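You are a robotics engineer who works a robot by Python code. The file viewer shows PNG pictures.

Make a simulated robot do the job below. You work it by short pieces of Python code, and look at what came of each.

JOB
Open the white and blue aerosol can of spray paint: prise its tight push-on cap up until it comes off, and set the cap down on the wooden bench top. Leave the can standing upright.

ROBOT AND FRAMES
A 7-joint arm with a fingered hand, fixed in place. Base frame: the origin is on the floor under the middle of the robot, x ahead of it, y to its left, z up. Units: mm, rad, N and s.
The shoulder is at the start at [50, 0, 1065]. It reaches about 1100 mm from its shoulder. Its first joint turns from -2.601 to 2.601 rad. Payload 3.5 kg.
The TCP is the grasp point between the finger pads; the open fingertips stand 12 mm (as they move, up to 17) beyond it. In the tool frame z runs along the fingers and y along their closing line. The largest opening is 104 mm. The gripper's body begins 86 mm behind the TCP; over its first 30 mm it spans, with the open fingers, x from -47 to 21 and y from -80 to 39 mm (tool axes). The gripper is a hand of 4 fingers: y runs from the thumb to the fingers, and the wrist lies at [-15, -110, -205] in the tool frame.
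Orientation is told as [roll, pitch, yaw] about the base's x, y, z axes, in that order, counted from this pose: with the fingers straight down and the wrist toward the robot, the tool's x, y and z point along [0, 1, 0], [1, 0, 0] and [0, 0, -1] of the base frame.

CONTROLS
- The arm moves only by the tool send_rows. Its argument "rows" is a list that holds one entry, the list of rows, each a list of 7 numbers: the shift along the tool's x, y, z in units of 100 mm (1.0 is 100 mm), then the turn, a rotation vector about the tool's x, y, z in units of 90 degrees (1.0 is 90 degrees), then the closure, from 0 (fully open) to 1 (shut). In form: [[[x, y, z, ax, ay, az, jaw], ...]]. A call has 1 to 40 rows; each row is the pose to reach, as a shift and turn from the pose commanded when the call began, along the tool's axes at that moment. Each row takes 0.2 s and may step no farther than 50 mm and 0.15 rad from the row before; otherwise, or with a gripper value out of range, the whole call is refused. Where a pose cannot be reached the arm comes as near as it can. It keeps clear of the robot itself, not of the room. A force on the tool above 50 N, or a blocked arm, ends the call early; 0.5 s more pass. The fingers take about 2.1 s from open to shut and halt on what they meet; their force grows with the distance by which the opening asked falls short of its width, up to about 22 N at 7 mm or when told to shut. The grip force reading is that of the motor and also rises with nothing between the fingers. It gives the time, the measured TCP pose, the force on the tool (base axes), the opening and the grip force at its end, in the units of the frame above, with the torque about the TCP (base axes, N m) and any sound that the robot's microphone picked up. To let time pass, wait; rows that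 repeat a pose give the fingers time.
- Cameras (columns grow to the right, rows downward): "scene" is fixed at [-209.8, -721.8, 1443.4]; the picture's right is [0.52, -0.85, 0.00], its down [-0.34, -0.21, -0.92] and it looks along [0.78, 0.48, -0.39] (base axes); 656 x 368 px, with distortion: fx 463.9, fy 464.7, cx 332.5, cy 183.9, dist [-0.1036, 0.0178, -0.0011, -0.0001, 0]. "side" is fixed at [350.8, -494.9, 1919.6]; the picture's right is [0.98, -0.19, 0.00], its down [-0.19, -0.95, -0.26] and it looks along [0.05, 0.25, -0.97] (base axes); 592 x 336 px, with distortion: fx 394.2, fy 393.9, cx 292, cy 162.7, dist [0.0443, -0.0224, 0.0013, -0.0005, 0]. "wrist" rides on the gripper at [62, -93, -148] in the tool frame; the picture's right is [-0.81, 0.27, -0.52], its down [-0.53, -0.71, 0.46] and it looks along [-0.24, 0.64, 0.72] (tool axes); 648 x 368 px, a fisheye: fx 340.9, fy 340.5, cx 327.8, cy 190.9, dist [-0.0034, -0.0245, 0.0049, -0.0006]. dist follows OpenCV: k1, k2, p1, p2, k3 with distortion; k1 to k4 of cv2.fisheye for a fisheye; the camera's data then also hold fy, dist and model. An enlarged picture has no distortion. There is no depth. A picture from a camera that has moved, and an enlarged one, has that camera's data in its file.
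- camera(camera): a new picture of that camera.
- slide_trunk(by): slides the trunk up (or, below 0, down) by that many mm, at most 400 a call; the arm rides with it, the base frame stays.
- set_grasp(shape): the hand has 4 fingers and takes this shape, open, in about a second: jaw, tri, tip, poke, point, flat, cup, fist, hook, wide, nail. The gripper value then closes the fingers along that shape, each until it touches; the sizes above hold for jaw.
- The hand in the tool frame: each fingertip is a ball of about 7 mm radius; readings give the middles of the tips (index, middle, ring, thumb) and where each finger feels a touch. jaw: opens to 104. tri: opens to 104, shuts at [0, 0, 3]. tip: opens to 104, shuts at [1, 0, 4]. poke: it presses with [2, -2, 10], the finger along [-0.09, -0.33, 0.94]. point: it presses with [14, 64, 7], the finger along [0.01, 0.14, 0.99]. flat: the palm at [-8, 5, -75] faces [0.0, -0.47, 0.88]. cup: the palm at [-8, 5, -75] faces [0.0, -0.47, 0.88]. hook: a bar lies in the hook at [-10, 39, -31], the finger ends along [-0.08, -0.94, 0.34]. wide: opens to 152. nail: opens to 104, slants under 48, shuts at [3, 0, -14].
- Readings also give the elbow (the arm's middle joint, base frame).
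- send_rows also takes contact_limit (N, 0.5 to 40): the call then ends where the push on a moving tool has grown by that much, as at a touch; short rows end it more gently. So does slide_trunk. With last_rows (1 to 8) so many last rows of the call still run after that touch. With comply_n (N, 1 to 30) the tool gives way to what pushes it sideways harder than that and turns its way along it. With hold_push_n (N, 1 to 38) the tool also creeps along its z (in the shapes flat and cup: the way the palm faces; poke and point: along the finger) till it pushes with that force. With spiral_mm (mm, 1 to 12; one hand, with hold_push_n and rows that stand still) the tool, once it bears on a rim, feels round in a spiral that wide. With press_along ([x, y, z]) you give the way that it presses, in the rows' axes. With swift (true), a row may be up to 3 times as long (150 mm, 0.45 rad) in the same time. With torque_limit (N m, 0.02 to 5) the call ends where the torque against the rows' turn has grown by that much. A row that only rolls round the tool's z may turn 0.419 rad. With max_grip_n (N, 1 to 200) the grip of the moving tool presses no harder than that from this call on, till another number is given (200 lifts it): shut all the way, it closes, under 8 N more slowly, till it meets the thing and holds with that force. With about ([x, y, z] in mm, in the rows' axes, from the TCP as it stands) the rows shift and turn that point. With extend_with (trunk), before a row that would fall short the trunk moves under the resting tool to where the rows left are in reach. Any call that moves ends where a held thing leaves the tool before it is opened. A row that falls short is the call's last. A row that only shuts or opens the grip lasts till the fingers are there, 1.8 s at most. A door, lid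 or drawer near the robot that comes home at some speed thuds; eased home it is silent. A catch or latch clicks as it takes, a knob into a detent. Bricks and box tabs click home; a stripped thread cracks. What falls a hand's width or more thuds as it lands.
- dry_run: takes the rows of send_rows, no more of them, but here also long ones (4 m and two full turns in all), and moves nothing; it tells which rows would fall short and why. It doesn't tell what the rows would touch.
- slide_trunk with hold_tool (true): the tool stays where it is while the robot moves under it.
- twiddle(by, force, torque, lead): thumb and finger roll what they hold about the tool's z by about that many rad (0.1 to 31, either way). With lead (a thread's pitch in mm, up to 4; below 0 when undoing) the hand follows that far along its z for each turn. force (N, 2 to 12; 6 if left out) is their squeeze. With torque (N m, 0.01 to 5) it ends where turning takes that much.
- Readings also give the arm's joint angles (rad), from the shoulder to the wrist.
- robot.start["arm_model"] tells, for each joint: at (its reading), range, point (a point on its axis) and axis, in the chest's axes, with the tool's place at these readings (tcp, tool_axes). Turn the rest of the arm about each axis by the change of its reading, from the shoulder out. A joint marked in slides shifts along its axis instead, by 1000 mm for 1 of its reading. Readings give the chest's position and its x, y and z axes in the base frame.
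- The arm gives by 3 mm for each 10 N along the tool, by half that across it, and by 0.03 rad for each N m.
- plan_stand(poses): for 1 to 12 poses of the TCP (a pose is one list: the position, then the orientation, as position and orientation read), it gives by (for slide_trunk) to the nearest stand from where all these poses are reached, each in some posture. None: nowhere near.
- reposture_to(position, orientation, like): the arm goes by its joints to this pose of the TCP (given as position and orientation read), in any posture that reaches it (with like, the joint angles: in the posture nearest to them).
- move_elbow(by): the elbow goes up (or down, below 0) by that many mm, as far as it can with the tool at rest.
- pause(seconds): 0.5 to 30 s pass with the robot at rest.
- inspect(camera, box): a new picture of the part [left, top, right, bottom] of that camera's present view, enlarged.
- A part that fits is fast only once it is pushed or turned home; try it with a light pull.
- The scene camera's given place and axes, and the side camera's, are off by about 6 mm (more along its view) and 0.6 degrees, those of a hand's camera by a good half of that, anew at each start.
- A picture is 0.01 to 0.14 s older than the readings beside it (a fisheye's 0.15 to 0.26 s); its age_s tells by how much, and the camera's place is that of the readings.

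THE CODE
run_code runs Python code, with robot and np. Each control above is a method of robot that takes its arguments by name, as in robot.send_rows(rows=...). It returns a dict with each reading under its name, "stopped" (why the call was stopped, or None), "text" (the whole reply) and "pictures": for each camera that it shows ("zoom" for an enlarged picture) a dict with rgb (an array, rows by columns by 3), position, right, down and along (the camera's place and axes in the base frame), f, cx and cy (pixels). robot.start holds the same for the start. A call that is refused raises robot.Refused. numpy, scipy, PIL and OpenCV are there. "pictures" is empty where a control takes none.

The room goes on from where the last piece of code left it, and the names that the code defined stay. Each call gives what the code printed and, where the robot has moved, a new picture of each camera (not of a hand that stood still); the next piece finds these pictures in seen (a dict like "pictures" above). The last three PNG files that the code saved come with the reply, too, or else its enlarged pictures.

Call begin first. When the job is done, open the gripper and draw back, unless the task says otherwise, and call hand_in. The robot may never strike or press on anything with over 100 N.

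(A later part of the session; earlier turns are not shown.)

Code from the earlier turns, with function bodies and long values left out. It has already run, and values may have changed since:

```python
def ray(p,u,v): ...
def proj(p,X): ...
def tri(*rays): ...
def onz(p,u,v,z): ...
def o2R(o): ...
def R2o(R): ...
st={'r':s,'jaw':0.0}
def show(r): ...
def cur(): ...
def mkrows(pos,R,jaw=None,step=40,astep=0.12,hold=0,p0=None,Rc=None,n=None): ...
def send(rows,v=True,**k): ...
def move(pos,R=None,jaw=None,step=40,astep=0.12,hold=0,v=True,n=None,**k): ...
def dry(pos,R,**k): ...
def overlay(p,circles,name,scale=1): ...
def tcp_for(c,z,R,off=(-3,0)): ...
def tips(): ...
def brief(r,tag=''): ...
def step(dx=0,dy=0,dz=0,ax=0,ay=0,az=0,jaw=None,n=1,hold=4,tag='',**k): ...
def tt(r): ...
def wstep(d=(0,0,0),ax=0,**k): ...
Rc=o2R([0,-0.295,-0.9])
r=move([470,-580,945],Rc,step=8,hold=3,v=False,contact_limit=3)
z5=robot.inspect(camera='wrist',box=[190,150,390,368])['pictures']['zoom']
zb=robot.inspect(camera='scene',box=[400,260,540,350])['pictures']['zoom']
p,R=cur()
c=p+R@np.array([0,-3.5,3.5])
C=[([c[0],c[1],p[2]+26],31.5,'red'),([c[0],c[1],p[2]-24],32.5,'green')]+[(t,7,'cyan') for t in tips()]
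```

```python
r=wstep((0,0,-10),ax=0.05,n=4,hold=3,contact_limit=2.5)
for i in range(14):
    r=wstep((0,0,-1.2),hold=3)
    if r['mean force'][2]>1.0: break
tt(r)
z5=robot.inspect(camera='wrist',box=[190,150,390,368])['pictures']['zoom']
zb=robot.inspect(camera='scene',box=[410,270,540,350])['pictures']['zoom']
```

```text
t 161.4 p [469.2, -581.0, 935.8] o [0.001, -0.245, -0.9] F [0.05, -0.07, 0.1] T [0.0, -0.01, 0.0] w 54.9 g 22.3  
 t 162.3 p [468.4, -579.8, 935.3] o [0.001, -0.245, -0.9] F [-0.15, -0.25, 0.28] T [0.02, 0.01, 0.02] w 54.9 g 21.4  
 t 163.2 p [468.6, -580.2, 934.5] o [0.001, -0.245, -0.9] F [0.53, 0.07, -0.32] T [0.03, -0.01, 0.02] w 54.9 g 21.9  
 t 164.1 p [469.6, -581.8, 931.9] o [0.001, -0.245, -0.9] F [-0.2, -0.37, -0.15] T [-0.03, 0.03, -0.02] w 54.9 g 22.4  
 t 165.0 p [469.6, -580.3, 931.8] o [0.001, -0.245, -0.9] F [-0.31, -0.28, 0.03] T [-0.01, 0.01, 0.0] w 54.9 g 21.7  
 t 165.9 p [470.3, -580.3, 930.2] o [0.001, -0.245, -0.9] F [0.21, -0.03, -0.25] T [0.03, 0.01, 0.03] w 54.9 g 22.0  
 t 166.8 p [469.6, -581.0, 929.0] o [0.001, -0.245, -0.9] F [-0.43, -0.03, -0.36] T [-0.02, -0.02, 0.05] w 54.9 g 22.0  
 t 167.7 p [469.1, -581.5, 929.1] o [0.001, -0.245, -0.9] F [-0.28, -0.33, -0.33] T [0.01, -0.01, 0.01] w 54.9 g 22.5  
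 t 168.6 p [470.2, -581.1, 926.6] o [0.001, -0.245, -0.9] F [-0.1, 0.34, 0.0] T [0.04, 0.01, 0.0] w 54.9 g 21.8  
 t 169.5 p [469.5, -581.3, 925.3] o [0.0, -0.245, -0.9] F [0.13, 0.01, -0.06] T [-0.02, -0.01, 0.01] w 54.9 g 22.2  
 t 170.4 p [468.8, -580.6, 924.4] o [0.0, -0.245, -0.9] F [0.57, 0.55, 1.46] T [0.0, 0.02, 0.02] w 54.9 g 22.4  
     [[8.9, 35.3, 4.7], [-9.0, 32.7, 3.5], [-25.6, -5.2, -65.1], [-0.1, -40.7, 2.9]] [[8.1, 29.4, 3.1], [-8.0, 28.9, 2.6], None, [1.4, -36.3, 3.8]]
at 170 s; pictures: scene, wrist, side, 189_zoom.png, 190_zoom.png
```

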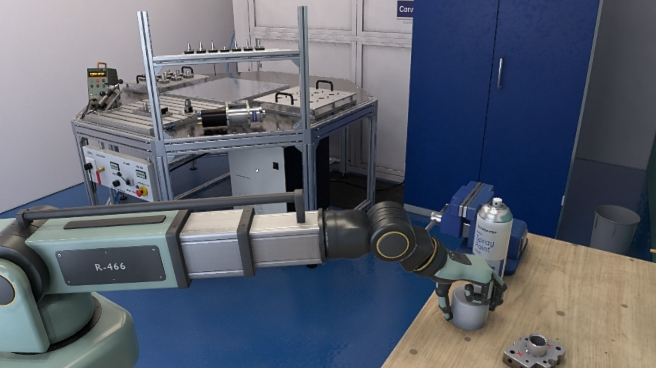

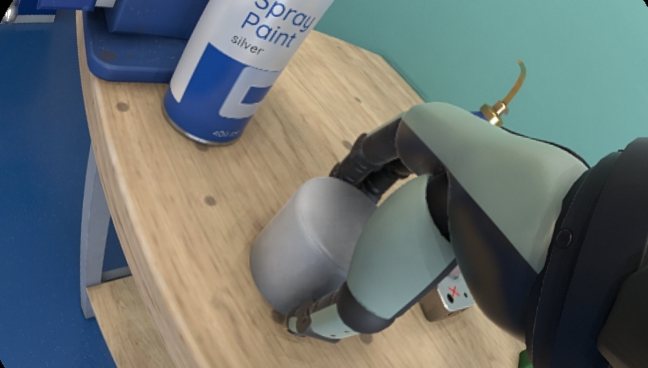

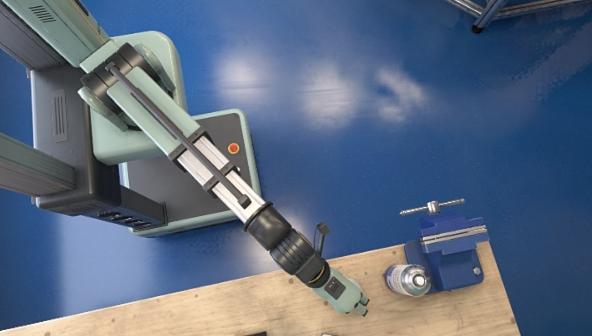

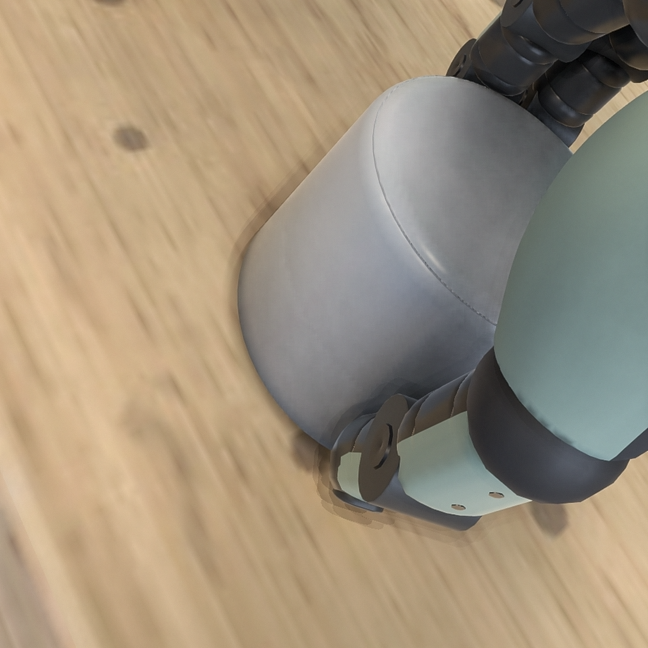

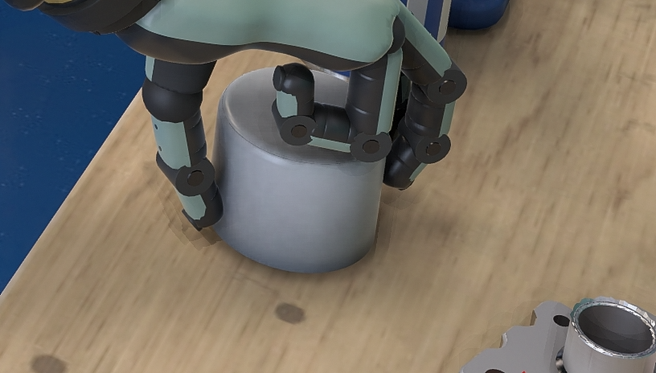

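```python
r=send([[0,0,0,0,0,0,j] for j in (0.44,0.40,0.36,0.33,0.33)],v=False);brief(r);tt(r)
r=wstep((0,0,4),jaw=0.30,n=2,hold=1);tt(r)
r=wstep((0,0,2),jaw=0.12,n=2,hold=2);tt(r)
r=wstep((0,0,70),n=8,hold=1,contact_limit=3)
r=wstep((0,0,150),n=6,hold=2,jaw=0.0)
zb=robot.inspect(camera='scene',box=[400,180,600,350])['pictures']['zoom']
z6=robot.inspect(camera='wrist',box=[90,140,330,368])['pictures']['zoom']
```

```text
t 171.9 p [469.7, -581.8, 924.0] o [0.001, -0.245, -0.9] F [-0.13, -0.12, 0.93] T [0.02, -0.01, 0.01] w 69.5 g 0.1  
     [[9.2, 41.4, 3.7], [-8.5, 41.9, 3.6], [-25.6, -7.1, -57.2], [0.4, -44.4, 2.9]] None
 t 172.8 p [469.5, -581.4, 927.7] o [0.001, -0.245, -0.9] F [1.3, -0.1, 0.5] T [0.01, 0.02, 0.0] w 72.0 g 0.0  
     [[8.1, 44.1, 4.8], [-8.8, 43.4, 3.9], [-25.1, -7.2, -55.3], [0.4, -44.4, 2.9]] None
 t 173.7 p [469.3, -580.1, 928.7] o [0.001, -0.245, -0.9] F [0.19, -0.02, -0.23] T [-0.01, -0.01, 0.02] w 91.5 g 0.0  
     [[9.9, 53.2, 4.3], [-9.0, 52.6, 3.7], [-25.1, -7.2, -55.3], [-0.1, -53.4, 3.8]] None
 t 177.0 p [470.7, -579.9, 1000.3] o [0.0, -0.245, -0.9] F [-0.4, 0.1, 0.6] T [-0.01, -0.02, -0.02] w 91.5 g 0.0  
 t 178.8 p [469.6, -582.1, 1148.3] o [0.001, -0.245, -0.9] F [-0.08, 0.45, 0.92] T [-0.04, 0.03, -0.01] w 99.5 g 0.1
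at 179 s; pictures: scene, wrist, side, 197_zoom.png, 198_zoom.png
```

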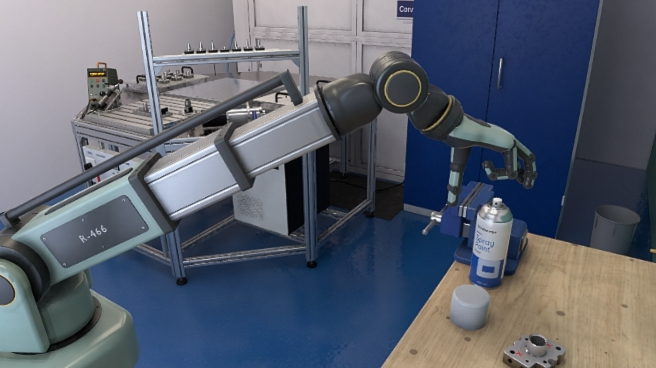

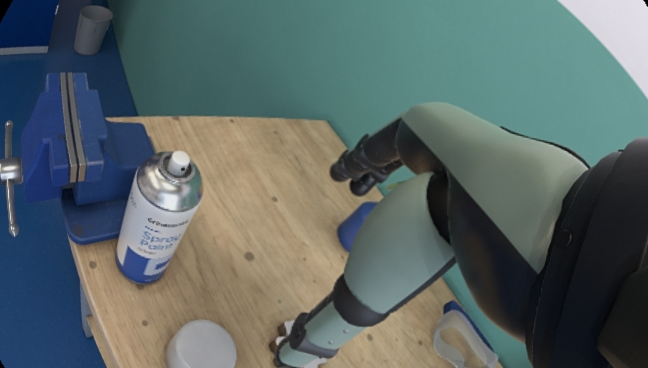

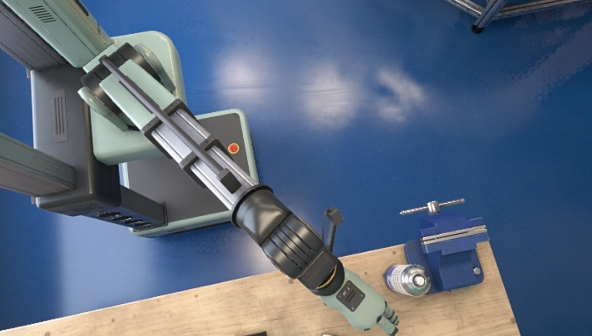

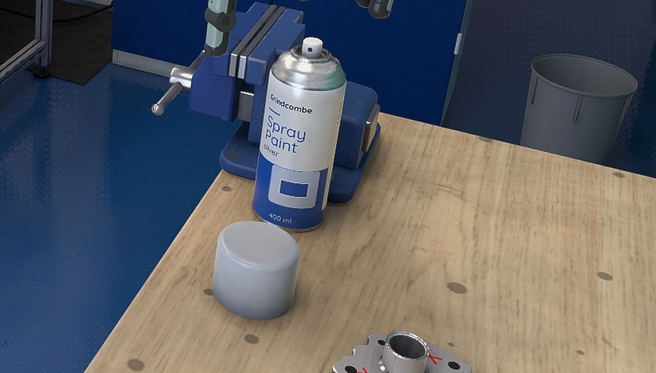

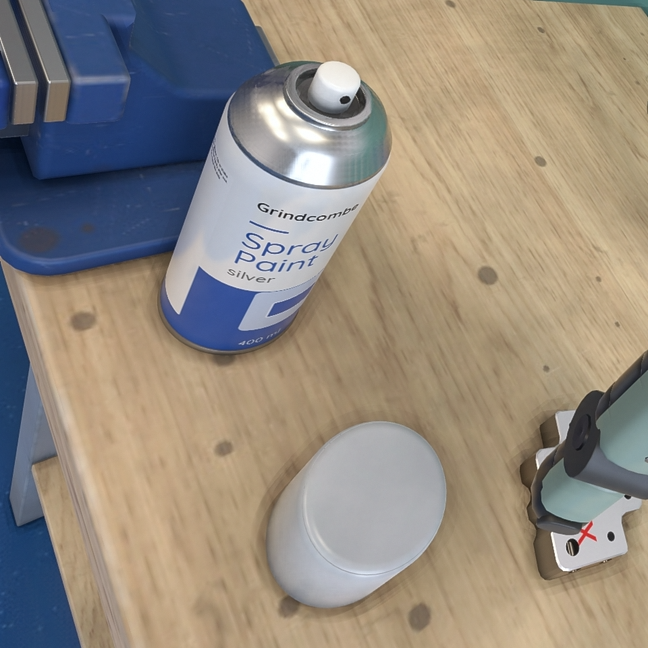

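```python
CAN=np.array([601.5,-575.])
Rb=o2R([0,0,-np.pi/2])
pb=tcp_for(CAN,1135,Rb,(0,-1))
dry(pb,Rb); 
r=move([pb[0],pb[1],1160],Rb,step=20,astep=0.1,v=False);brief(r)
r=move(pb,Rb,step=10,hold=3,v=False);brief(r)
z7=robot.inspect(camera='wrist',box=[160,190,340,368])['pictures']['zoom']
C=[([601.5,-575,1047],33,'green'),([601.5,-575,900],33,'yellow'),([601.5,-575,1085],7,'red')]
overlay(z7,C,'a.png');overlay(z6,C,'b.png')
```

```text
every row is in reach
fingertips at the last pose, as now bent (base frame): [[611.0, -632.0, 1133.0], [594.0, -633.0, 1133.0], [577.0, -567.0, 1191.0], [601.0, -515.0, 1134.0]]
 t 180.9 p [600.9, -573.9, 1161.3] o [-0.005, -0.007, -1.568] F [-0.2, 0.9, 0.5] T [0.03, -0.01, 0.02] w 99.5 g 0.1  
 t 182.1 p [601.9, -574.8, 1135.5] o [0.002, -0.001, -1.571] F [0.25, -0.07, -0.16] T [0.01, 0.0, 0.02] w 99.5 g 0.1
at 182 s; pictures: scene, wrist, side, a.png, b.png
```

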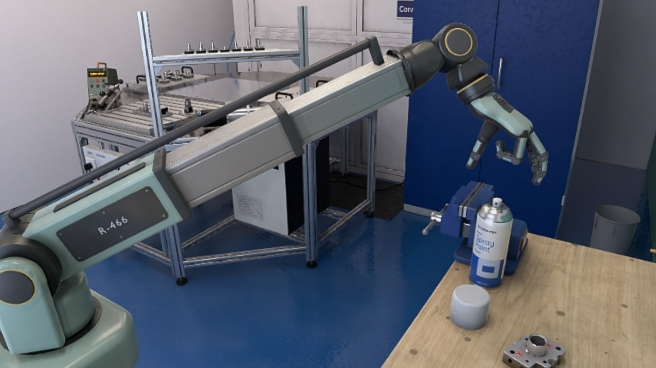

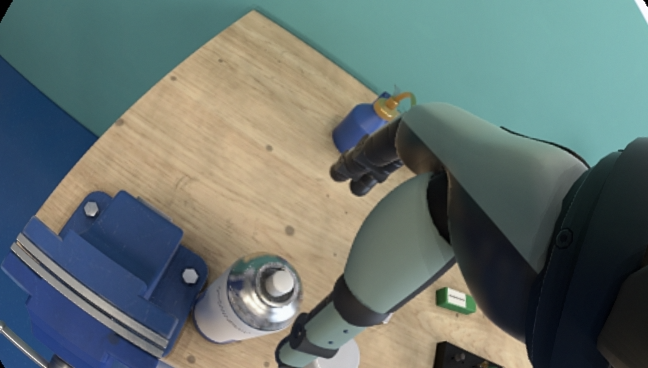

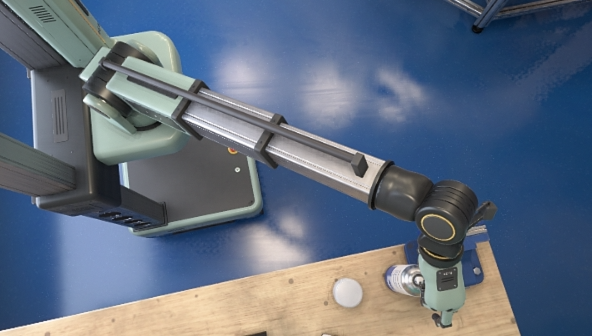

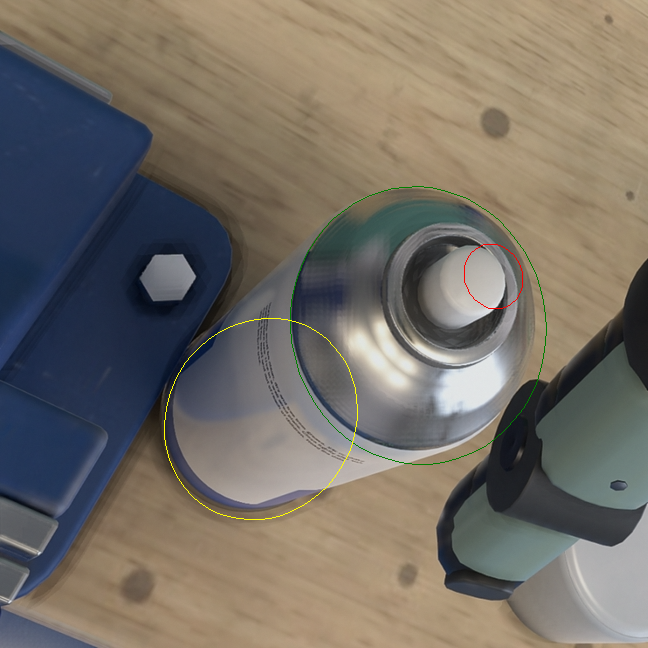

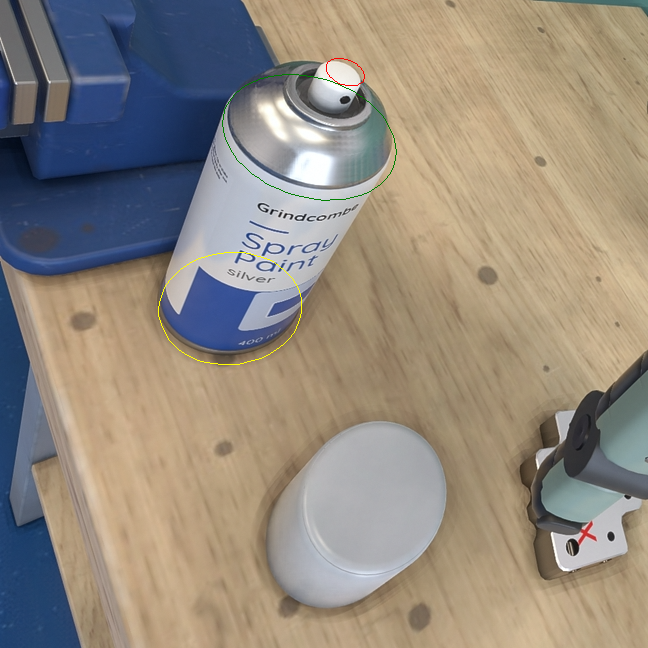

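```python
r=move([602,-575,1075],Rb,step=10,hold=1,v=False,contact_limit=2);brief(r)
r=move([602,-575,1040],Rb,step=4,hold=3,v=False,contact_limit=1.8);brief(r);tt(r)
zb=robot.inspect(camera='scene',box=[445,160,565,250])['pictures']['zoom']
z7=robot.inspect(camera='wrist',box=[200,150,420,368])['pictures']['zoom']
```

```text
t 185.1 p [602.9, -575.6, 1074.0] o [-0.001, 0.007, -1.569] F [0.2, -0.2, 0.3] T [-0.01, 0.05, 0.01] w 99.5 g 0.1  
 t 187.7 p [600.8, -575.0, 1040.2] o [0.004, 0.0, -1.576] F [-0.36, 0.01, 0.04] T [0.02, 0.01, 0.01] w 99.5 g 0.0  
     [[8.6, 57.7, 2.9], [-8.3, 60.0, 4.0], [-25.1, -7.2, -55.3], [-0.2, -58.5, 1.7]] None
at 188 s; pictures: scene, wrist, side, 207_zoom.png, 208_zoom.png
```

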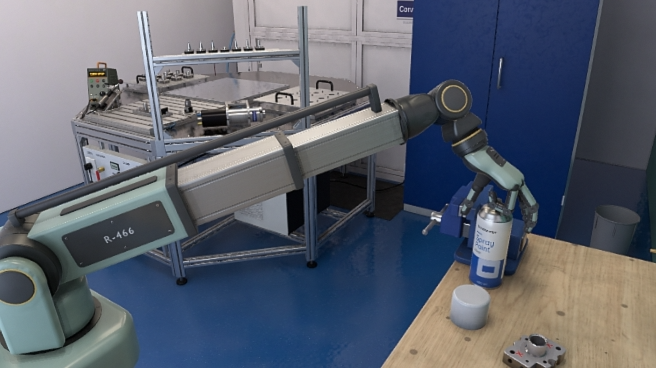

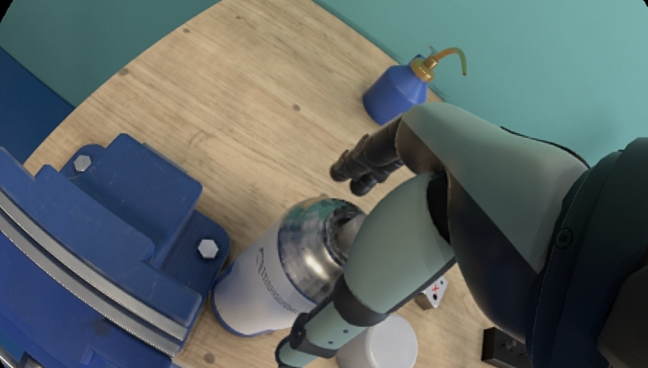

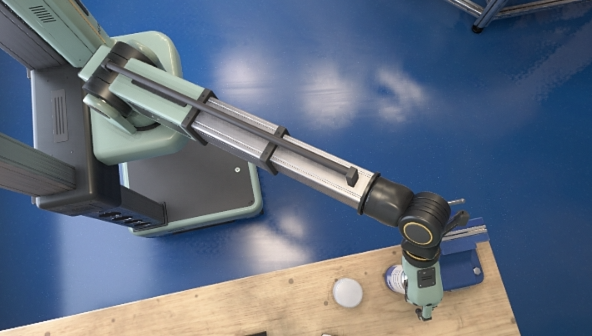

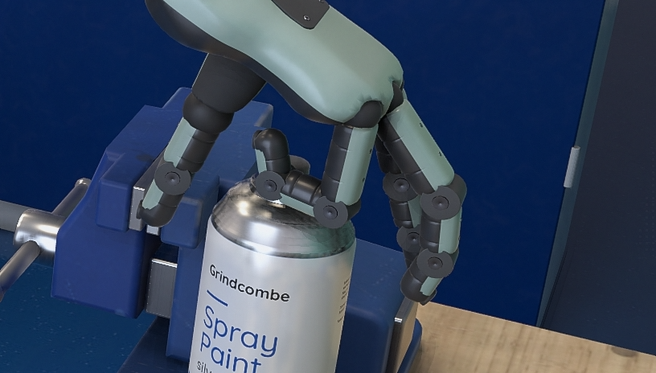

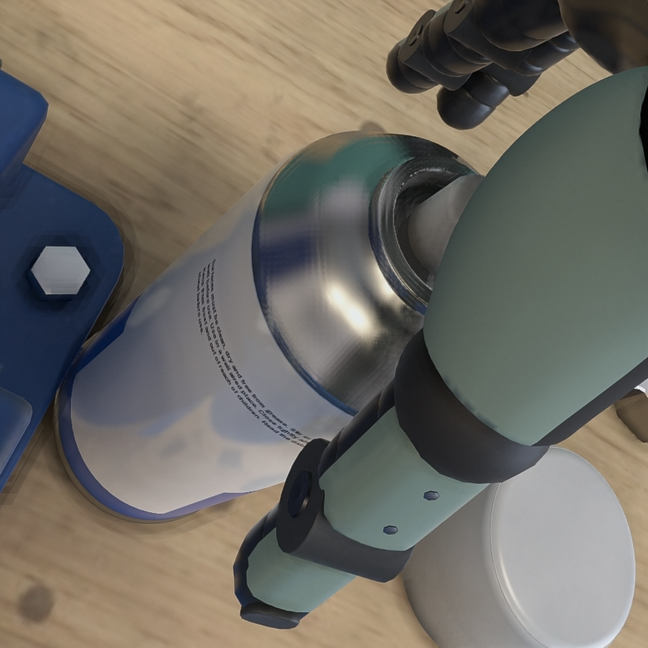

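```python
r=send([[0,0,0,0,0,0,0.22]]*2,v=False)
r=send([[0,0,0,0,0,0,1.0]]*2,max_grip_n=6,v=False);brief(r);tt(r)
r=send([[0,0,0,0,0,0,1.0]]*3,max_grip_n=15,v=False);brief(r);tt(r)
print(np.round(tips(),1))
r=wstep((-1,0,6),n=3,hold=3);tt(r)
zb=robot.inspect(camera='scene',box=[430,160,590,300])['pictures']['zoom']
z7=robot.inspect(camera='wrist',box=[200,150,420,368])['pictures']['zoom']
```

```text
t 190.8 p [601.2, -575.0, 1040.3] o [0.004, 0.0, -1.576] F [0.17, -0.37, -0.02] T [0.06, 0.0, 0.0] w 59.9 g 6.2  
     [[8.8, 33.9, 4.1], [-8.6, 35.0, 3.7], [-24.4, -6.7, -59.0], [0.5, -40.6, 3.0]] [[8.4, 28.6, 4.1], [-7.7, 28.2, 3.7], None, [-0.3, -35.1, 3.0]]
 t 191.6 p [600.6, -575.9, 1040.3] o [0.004, 0.0, -1.576] F [0.16, -1.09, -0.26] T [-0.04, 0.01, 0.03] w 58.2 g 15.4  
     [[8.8, 33.9, 4.1], [-8.2, 33.8, 4.1], [-25.1, -4.8, -65.0], [-0.4, -39.8, 3.0]] [[7.8, 28.7, 4.5], [-8.1, 28.5, 3.9], None, [-1.4, -35.2, 3.1]]
[[ 609.2 -609.8 1036.2]
 [ 592.2 -609.7 1036.2]
 [ 575.3 -571.  1105.2]
 [ 600.4 -536.1 1037.3]]
 t 192.9 p [601.5, -574.5, 1043.5] o [0.004, 0.0, -1.576] F [-0.03, -0.43, -3.81] T [-0.01, -0.02, 0.03] w 58.1 g 15.3  
     [[8.8, 33.9, 4.1], [-8.2, 33.8, 4.1], [-24.9, -5.7, -66.2], [0.6, -41.5, 3.2]] [[7.6, 29.3, 4.3], [-9.2, 29.2, 4.4], None, [-0.5, -36.0, 2.5]]
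at 193 s; pictures: scene, wrist, side, 214_zoom.png, 215_zoom.png
```

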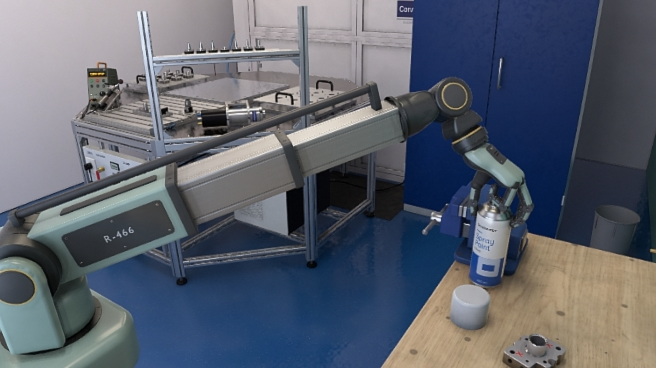

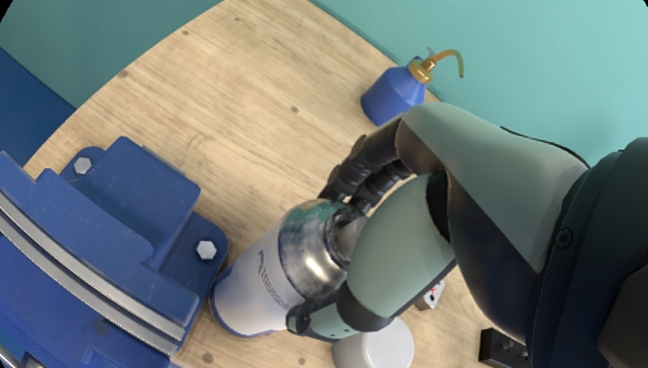

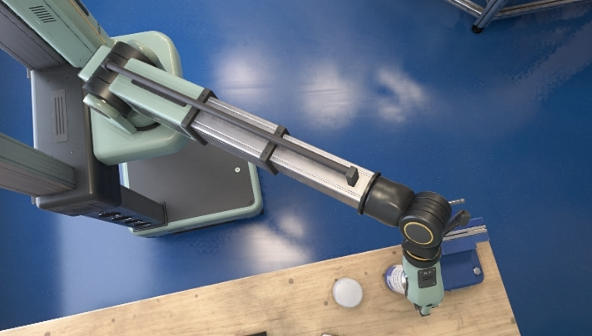

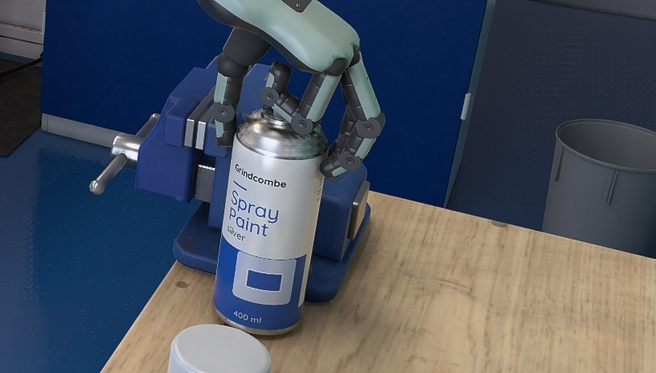

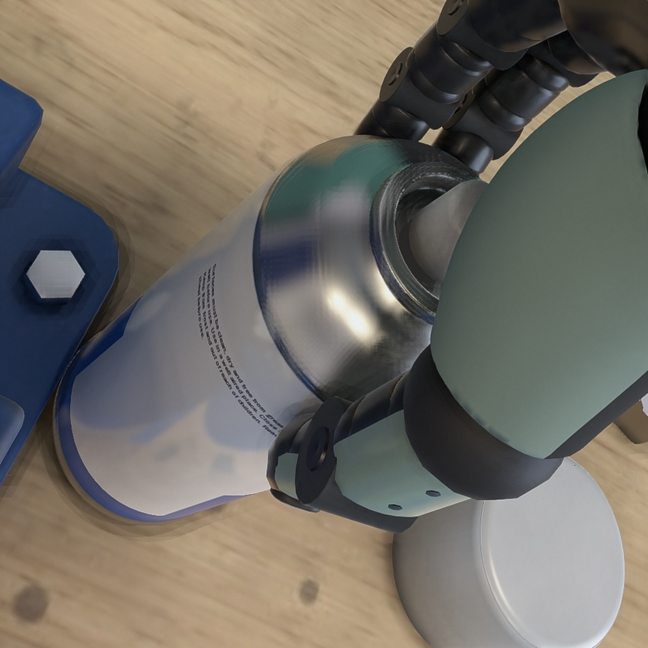

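```python
r=move([585,-575,1115],Rb,step=12,v=False);brief(r);tt(r)
assert r['force'][2]<-2
r=move([332,-550,1115],Rb,step=18,v=False);brief(r);tt(r)
r=move([332,-550,1052],Rb,step=10,hold=3,v=False);brief(r);tt(r)
for i in range(14):
    if r['mean force'][2]>-1.2: break
    r=wstep((0,0,-1.4),hold=3)
tt(r)
zb=robot.inspect(camera='scene',box=[340,220,520,368])['pictures']['zoom']
```

```text
t 195.1 p [585.3, -575.5, 1116.2] o [-0.004, -0.008, -1.568] F [-0.2, -0.1, -4.0] T [0.01, -0.01, 0.0] w 58.1 g 14.9  
     [[8.8, 33.9, 4.1], [-8.2, 33.8, 4.1], [-24.9, -5.7, -66.2], [0.6, -41.5, 3.2]] [[7.8, 29.4, 4.4], [-8.5, 29.4, 4.1], None, [-1.0, -35.9, 2.9]]
 t 198.7 p [331.7, -550.2, 1117.7] o [-0.003, 0.001, -1.565] F [0.3, 0.4, -3.7] T [-0.03, -0.02, -0.01] w 57.1 g 15.1  
     [[8.8, 33.9, 4.1], [-8.0, 33.9, 3.5], [-24.6, -4.1, -66.0], [1.1, -41.2, 2.9]] [[8.2, 28.7, 4.3], [-7.6, 29.0, 3.8], None, [0.5, -35.8, 2.6]]
 t 200.8 p [331.6, -549.1, 1051.0] o [0.004, 0.009, -1.575] F [0.01, -0.56, -4.28] T [-0.02, 0.02, -0.05] w 57.1 g 15.1  
     [[8.8, 33.9, 4.1], [-8.0, 33.9, 3.5], [-24.6, -4.1, -66.0], [-0.1, -40.4, 3.0]] [[8.3, 29.3, 4.4], [-6.0, 30.1, 4.3], None, [-0.6, -36.4, 2.8]]
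 t 201.7 p [330.0, -548.8, 1049.7] o [0.004, 0.009, -1.575] F [-0.4, -0.33, -4.24] T [0.01, -0.01, 0.01] w 57.1 g 14.8  
 t 202.6 p [331.0, -550.3, 1047.2] o [0.004, 0.009, -1.575] F [0.12, 0.12, -4.0] T [-0.02, -0.01, 0.03] w 57.1 g 14.8  
 t 203.5 p [331.6, -549.0, 1045.7] o [0.004, 0.009, -1.575] F [0.04, -0.21, -3.95] T [-0.03, -0.03, -0.02] w 57.1 g 14.2  
 t 204.4 p [332.4, -549.3, 1043.8] o [0.004, 0.009, -1.575] F [0.09, 0.11, -4.08] T [-0.03, -0.02, 0.02] w 57.1 g 14.9  
 t 205.3 p [331.3, -550.0, 1043.7] o [0.004, 0.009, -1.575] F [-0.16, 0.21, -3.77] T [-0.03, 0.0, 0.01] w 57.1 g 15.2  
 t 206.2 p [331.5, -550.7, 1042.2] o [0.004, 0.009, -1.575] F [-0.03, 0.26, -3.64] T [-0.03, -0.02, 0.03] w 57.1 g 14.7  
 t 207.1 p [331.2, -549.1, 1040.1] o [0.004, 0.007, -1.575] F [-0.18, -0.25, -3.53] T [-0.06, -0.01, 0.0] w 57.1 g 15.2  
 t 208.0 p [331.4, -549.1, 1040.0] o [0.004, 0.007, -1.575] F [-0.11, -0.08, -1.64] T [-0.06, -0.01, 0.0] w 57.1 g 14.7  
 t 208.9 p [331.1, -548.8, 1039.7] o [0.001, 0.006, -1.576] F [0.35, 0.67, 0.54] T [-0.12, 0.0, 0.01] w 57.1 g 15.0  
     [[9.3, 32.8, 4.0], [-8.5, 33.9, 3.7], [-24.6, -4.1, -66.0], [-0.1, -40.4, 3.0]] [[7.2, 29.2, 4.1], [-7.4, 28.4, 4.0], None, [-0.6, -35.8, 3.4]]
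at 209 s; pictures: scene, wrist, side, 229_zoom.png
```

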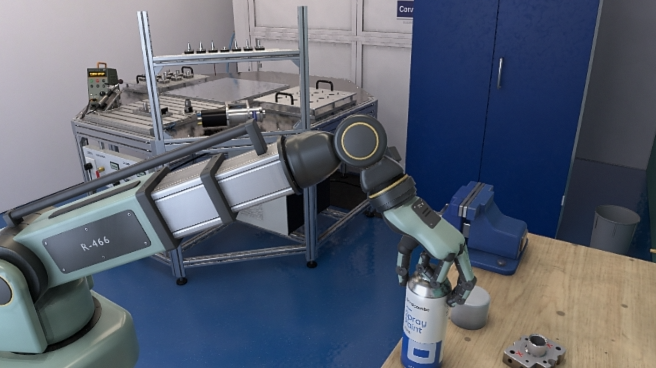

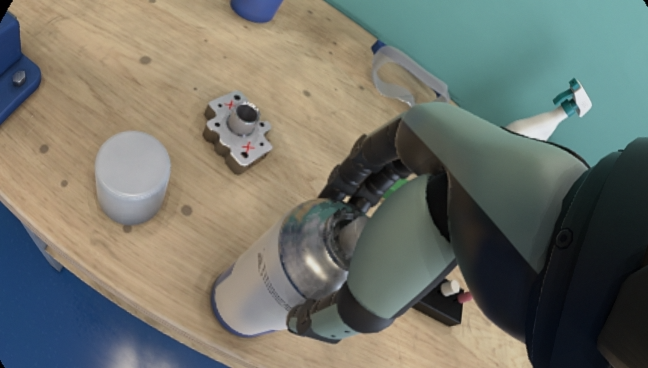

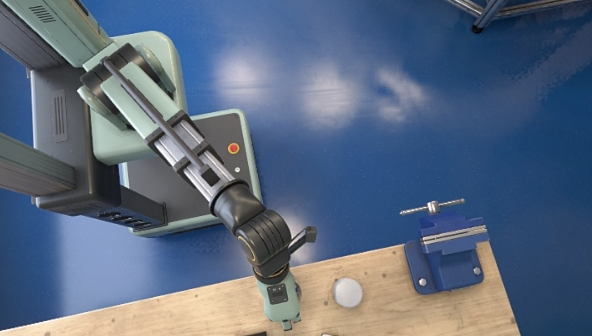

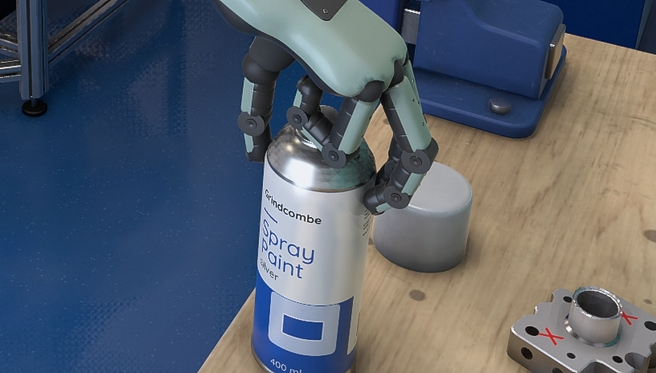

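```python
r=send([[0,0,0,0,0,0,j] for j in (0.42,0.38,0.33,0.25,0.1,0.0,0.0)],v=False);brief(r);tt(r)
r=wstep((0,0,70),n=10,hold=1,contact_limit=2.5)
r=move([332,-545,1230],Rb,step=25,hold=2,v=False);brief(r)
z8=robot.inspect(camera='wrist',box=[90,130,330,368])['pictures']['zoom']
r=move([480,-330,1290],o2R([0,0,-0.9]),step=30,hold=2,v=False);brief(r)
r=robot.pause(seconds=3);st['r']=r;brief(r)
zb=robot.inspect(camera='scene',box=[340,220,580,368])['pictures']['zoom']
zc=robot.inspect(camera='side',box=[230,215,500,336])['pictures']['zoom']
```

```text
t 212.3 p [332.9, -548.3, 1040.4] o [0.004, 0.009, -1.574] F [-0.13, -0.12, -0.29] T [0.0, -0.01, 0.03] w 103.4 g 0.1  
     [[9.2, 58.2, 2.7], [-8.3, 59.8, 4.5], [-24.7, -7.0, -55.8], [0.3, -60.1, 2.3]] None
 t 215.6 p [330.9, -550.9, 1107.7] o [0.004, 0.009, -1.574] F [0.0, 0.3, -0.2] T [-0.01, 0.03, 0.02] w 103.4 g 0.1  
 t 217.6 p [334.0, -542.2, 1230.8] o [0.002, -0.003, -1.576] F [0.09, 0.25, 0.27] T [0.01, 0.0, 0.0] w 103.4 g 0.1  
 t 219.9 p [475.8, -330.9, 1289.3] o [-0.002, -0.005, -0.898] F [0.21, 0.72, 0.08] T [0.03, 0.0, -0.01] w 103.4 g 0.2  
 t 222.9 p [475.9, -330.7, 1289.3] o [0.0, -0.002, -0.897] F [-0.11, -0.09, -0.02] T [0.02, 0.01, 0.01] w 103.4 g 0.1
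at 223 s; pictures: scene, wrist, side, 234_zoom.png, 237_zoom.png, 238_zoom.png
```

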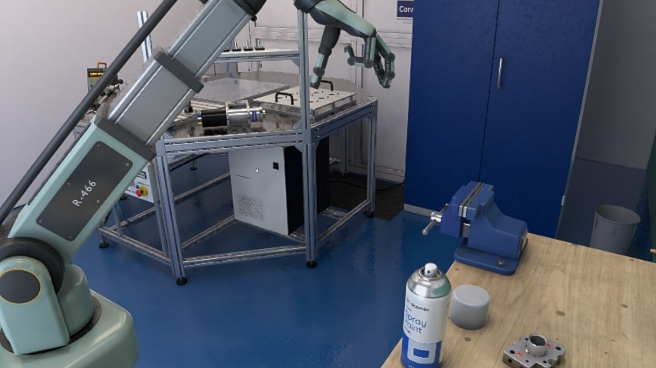

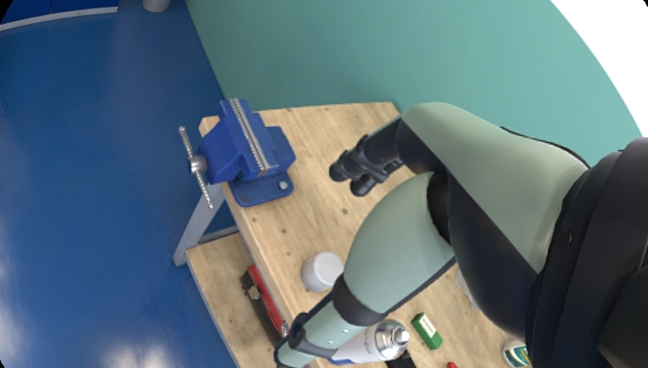

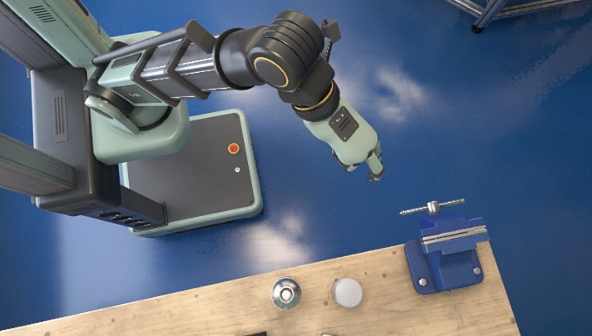

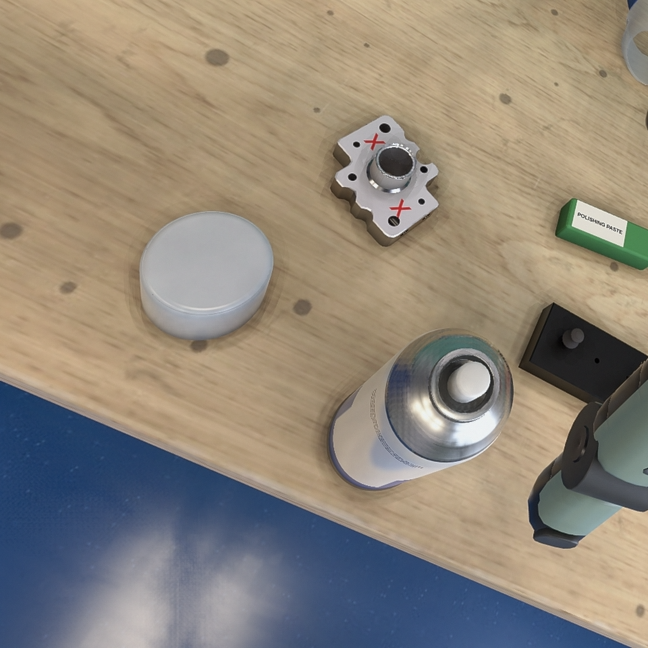

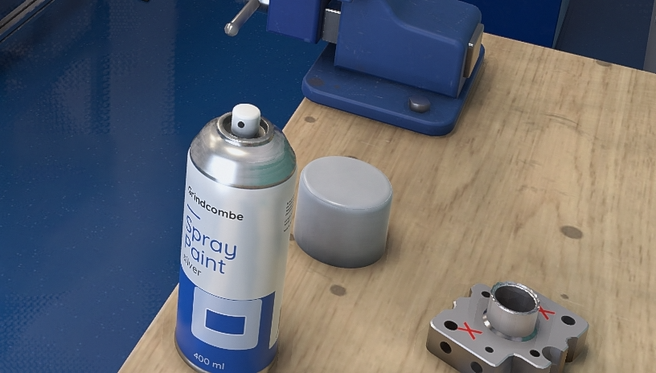

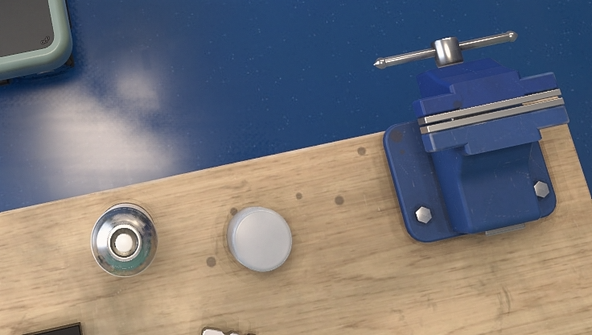

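Request:
hand_in()

```text
Handed in.
```

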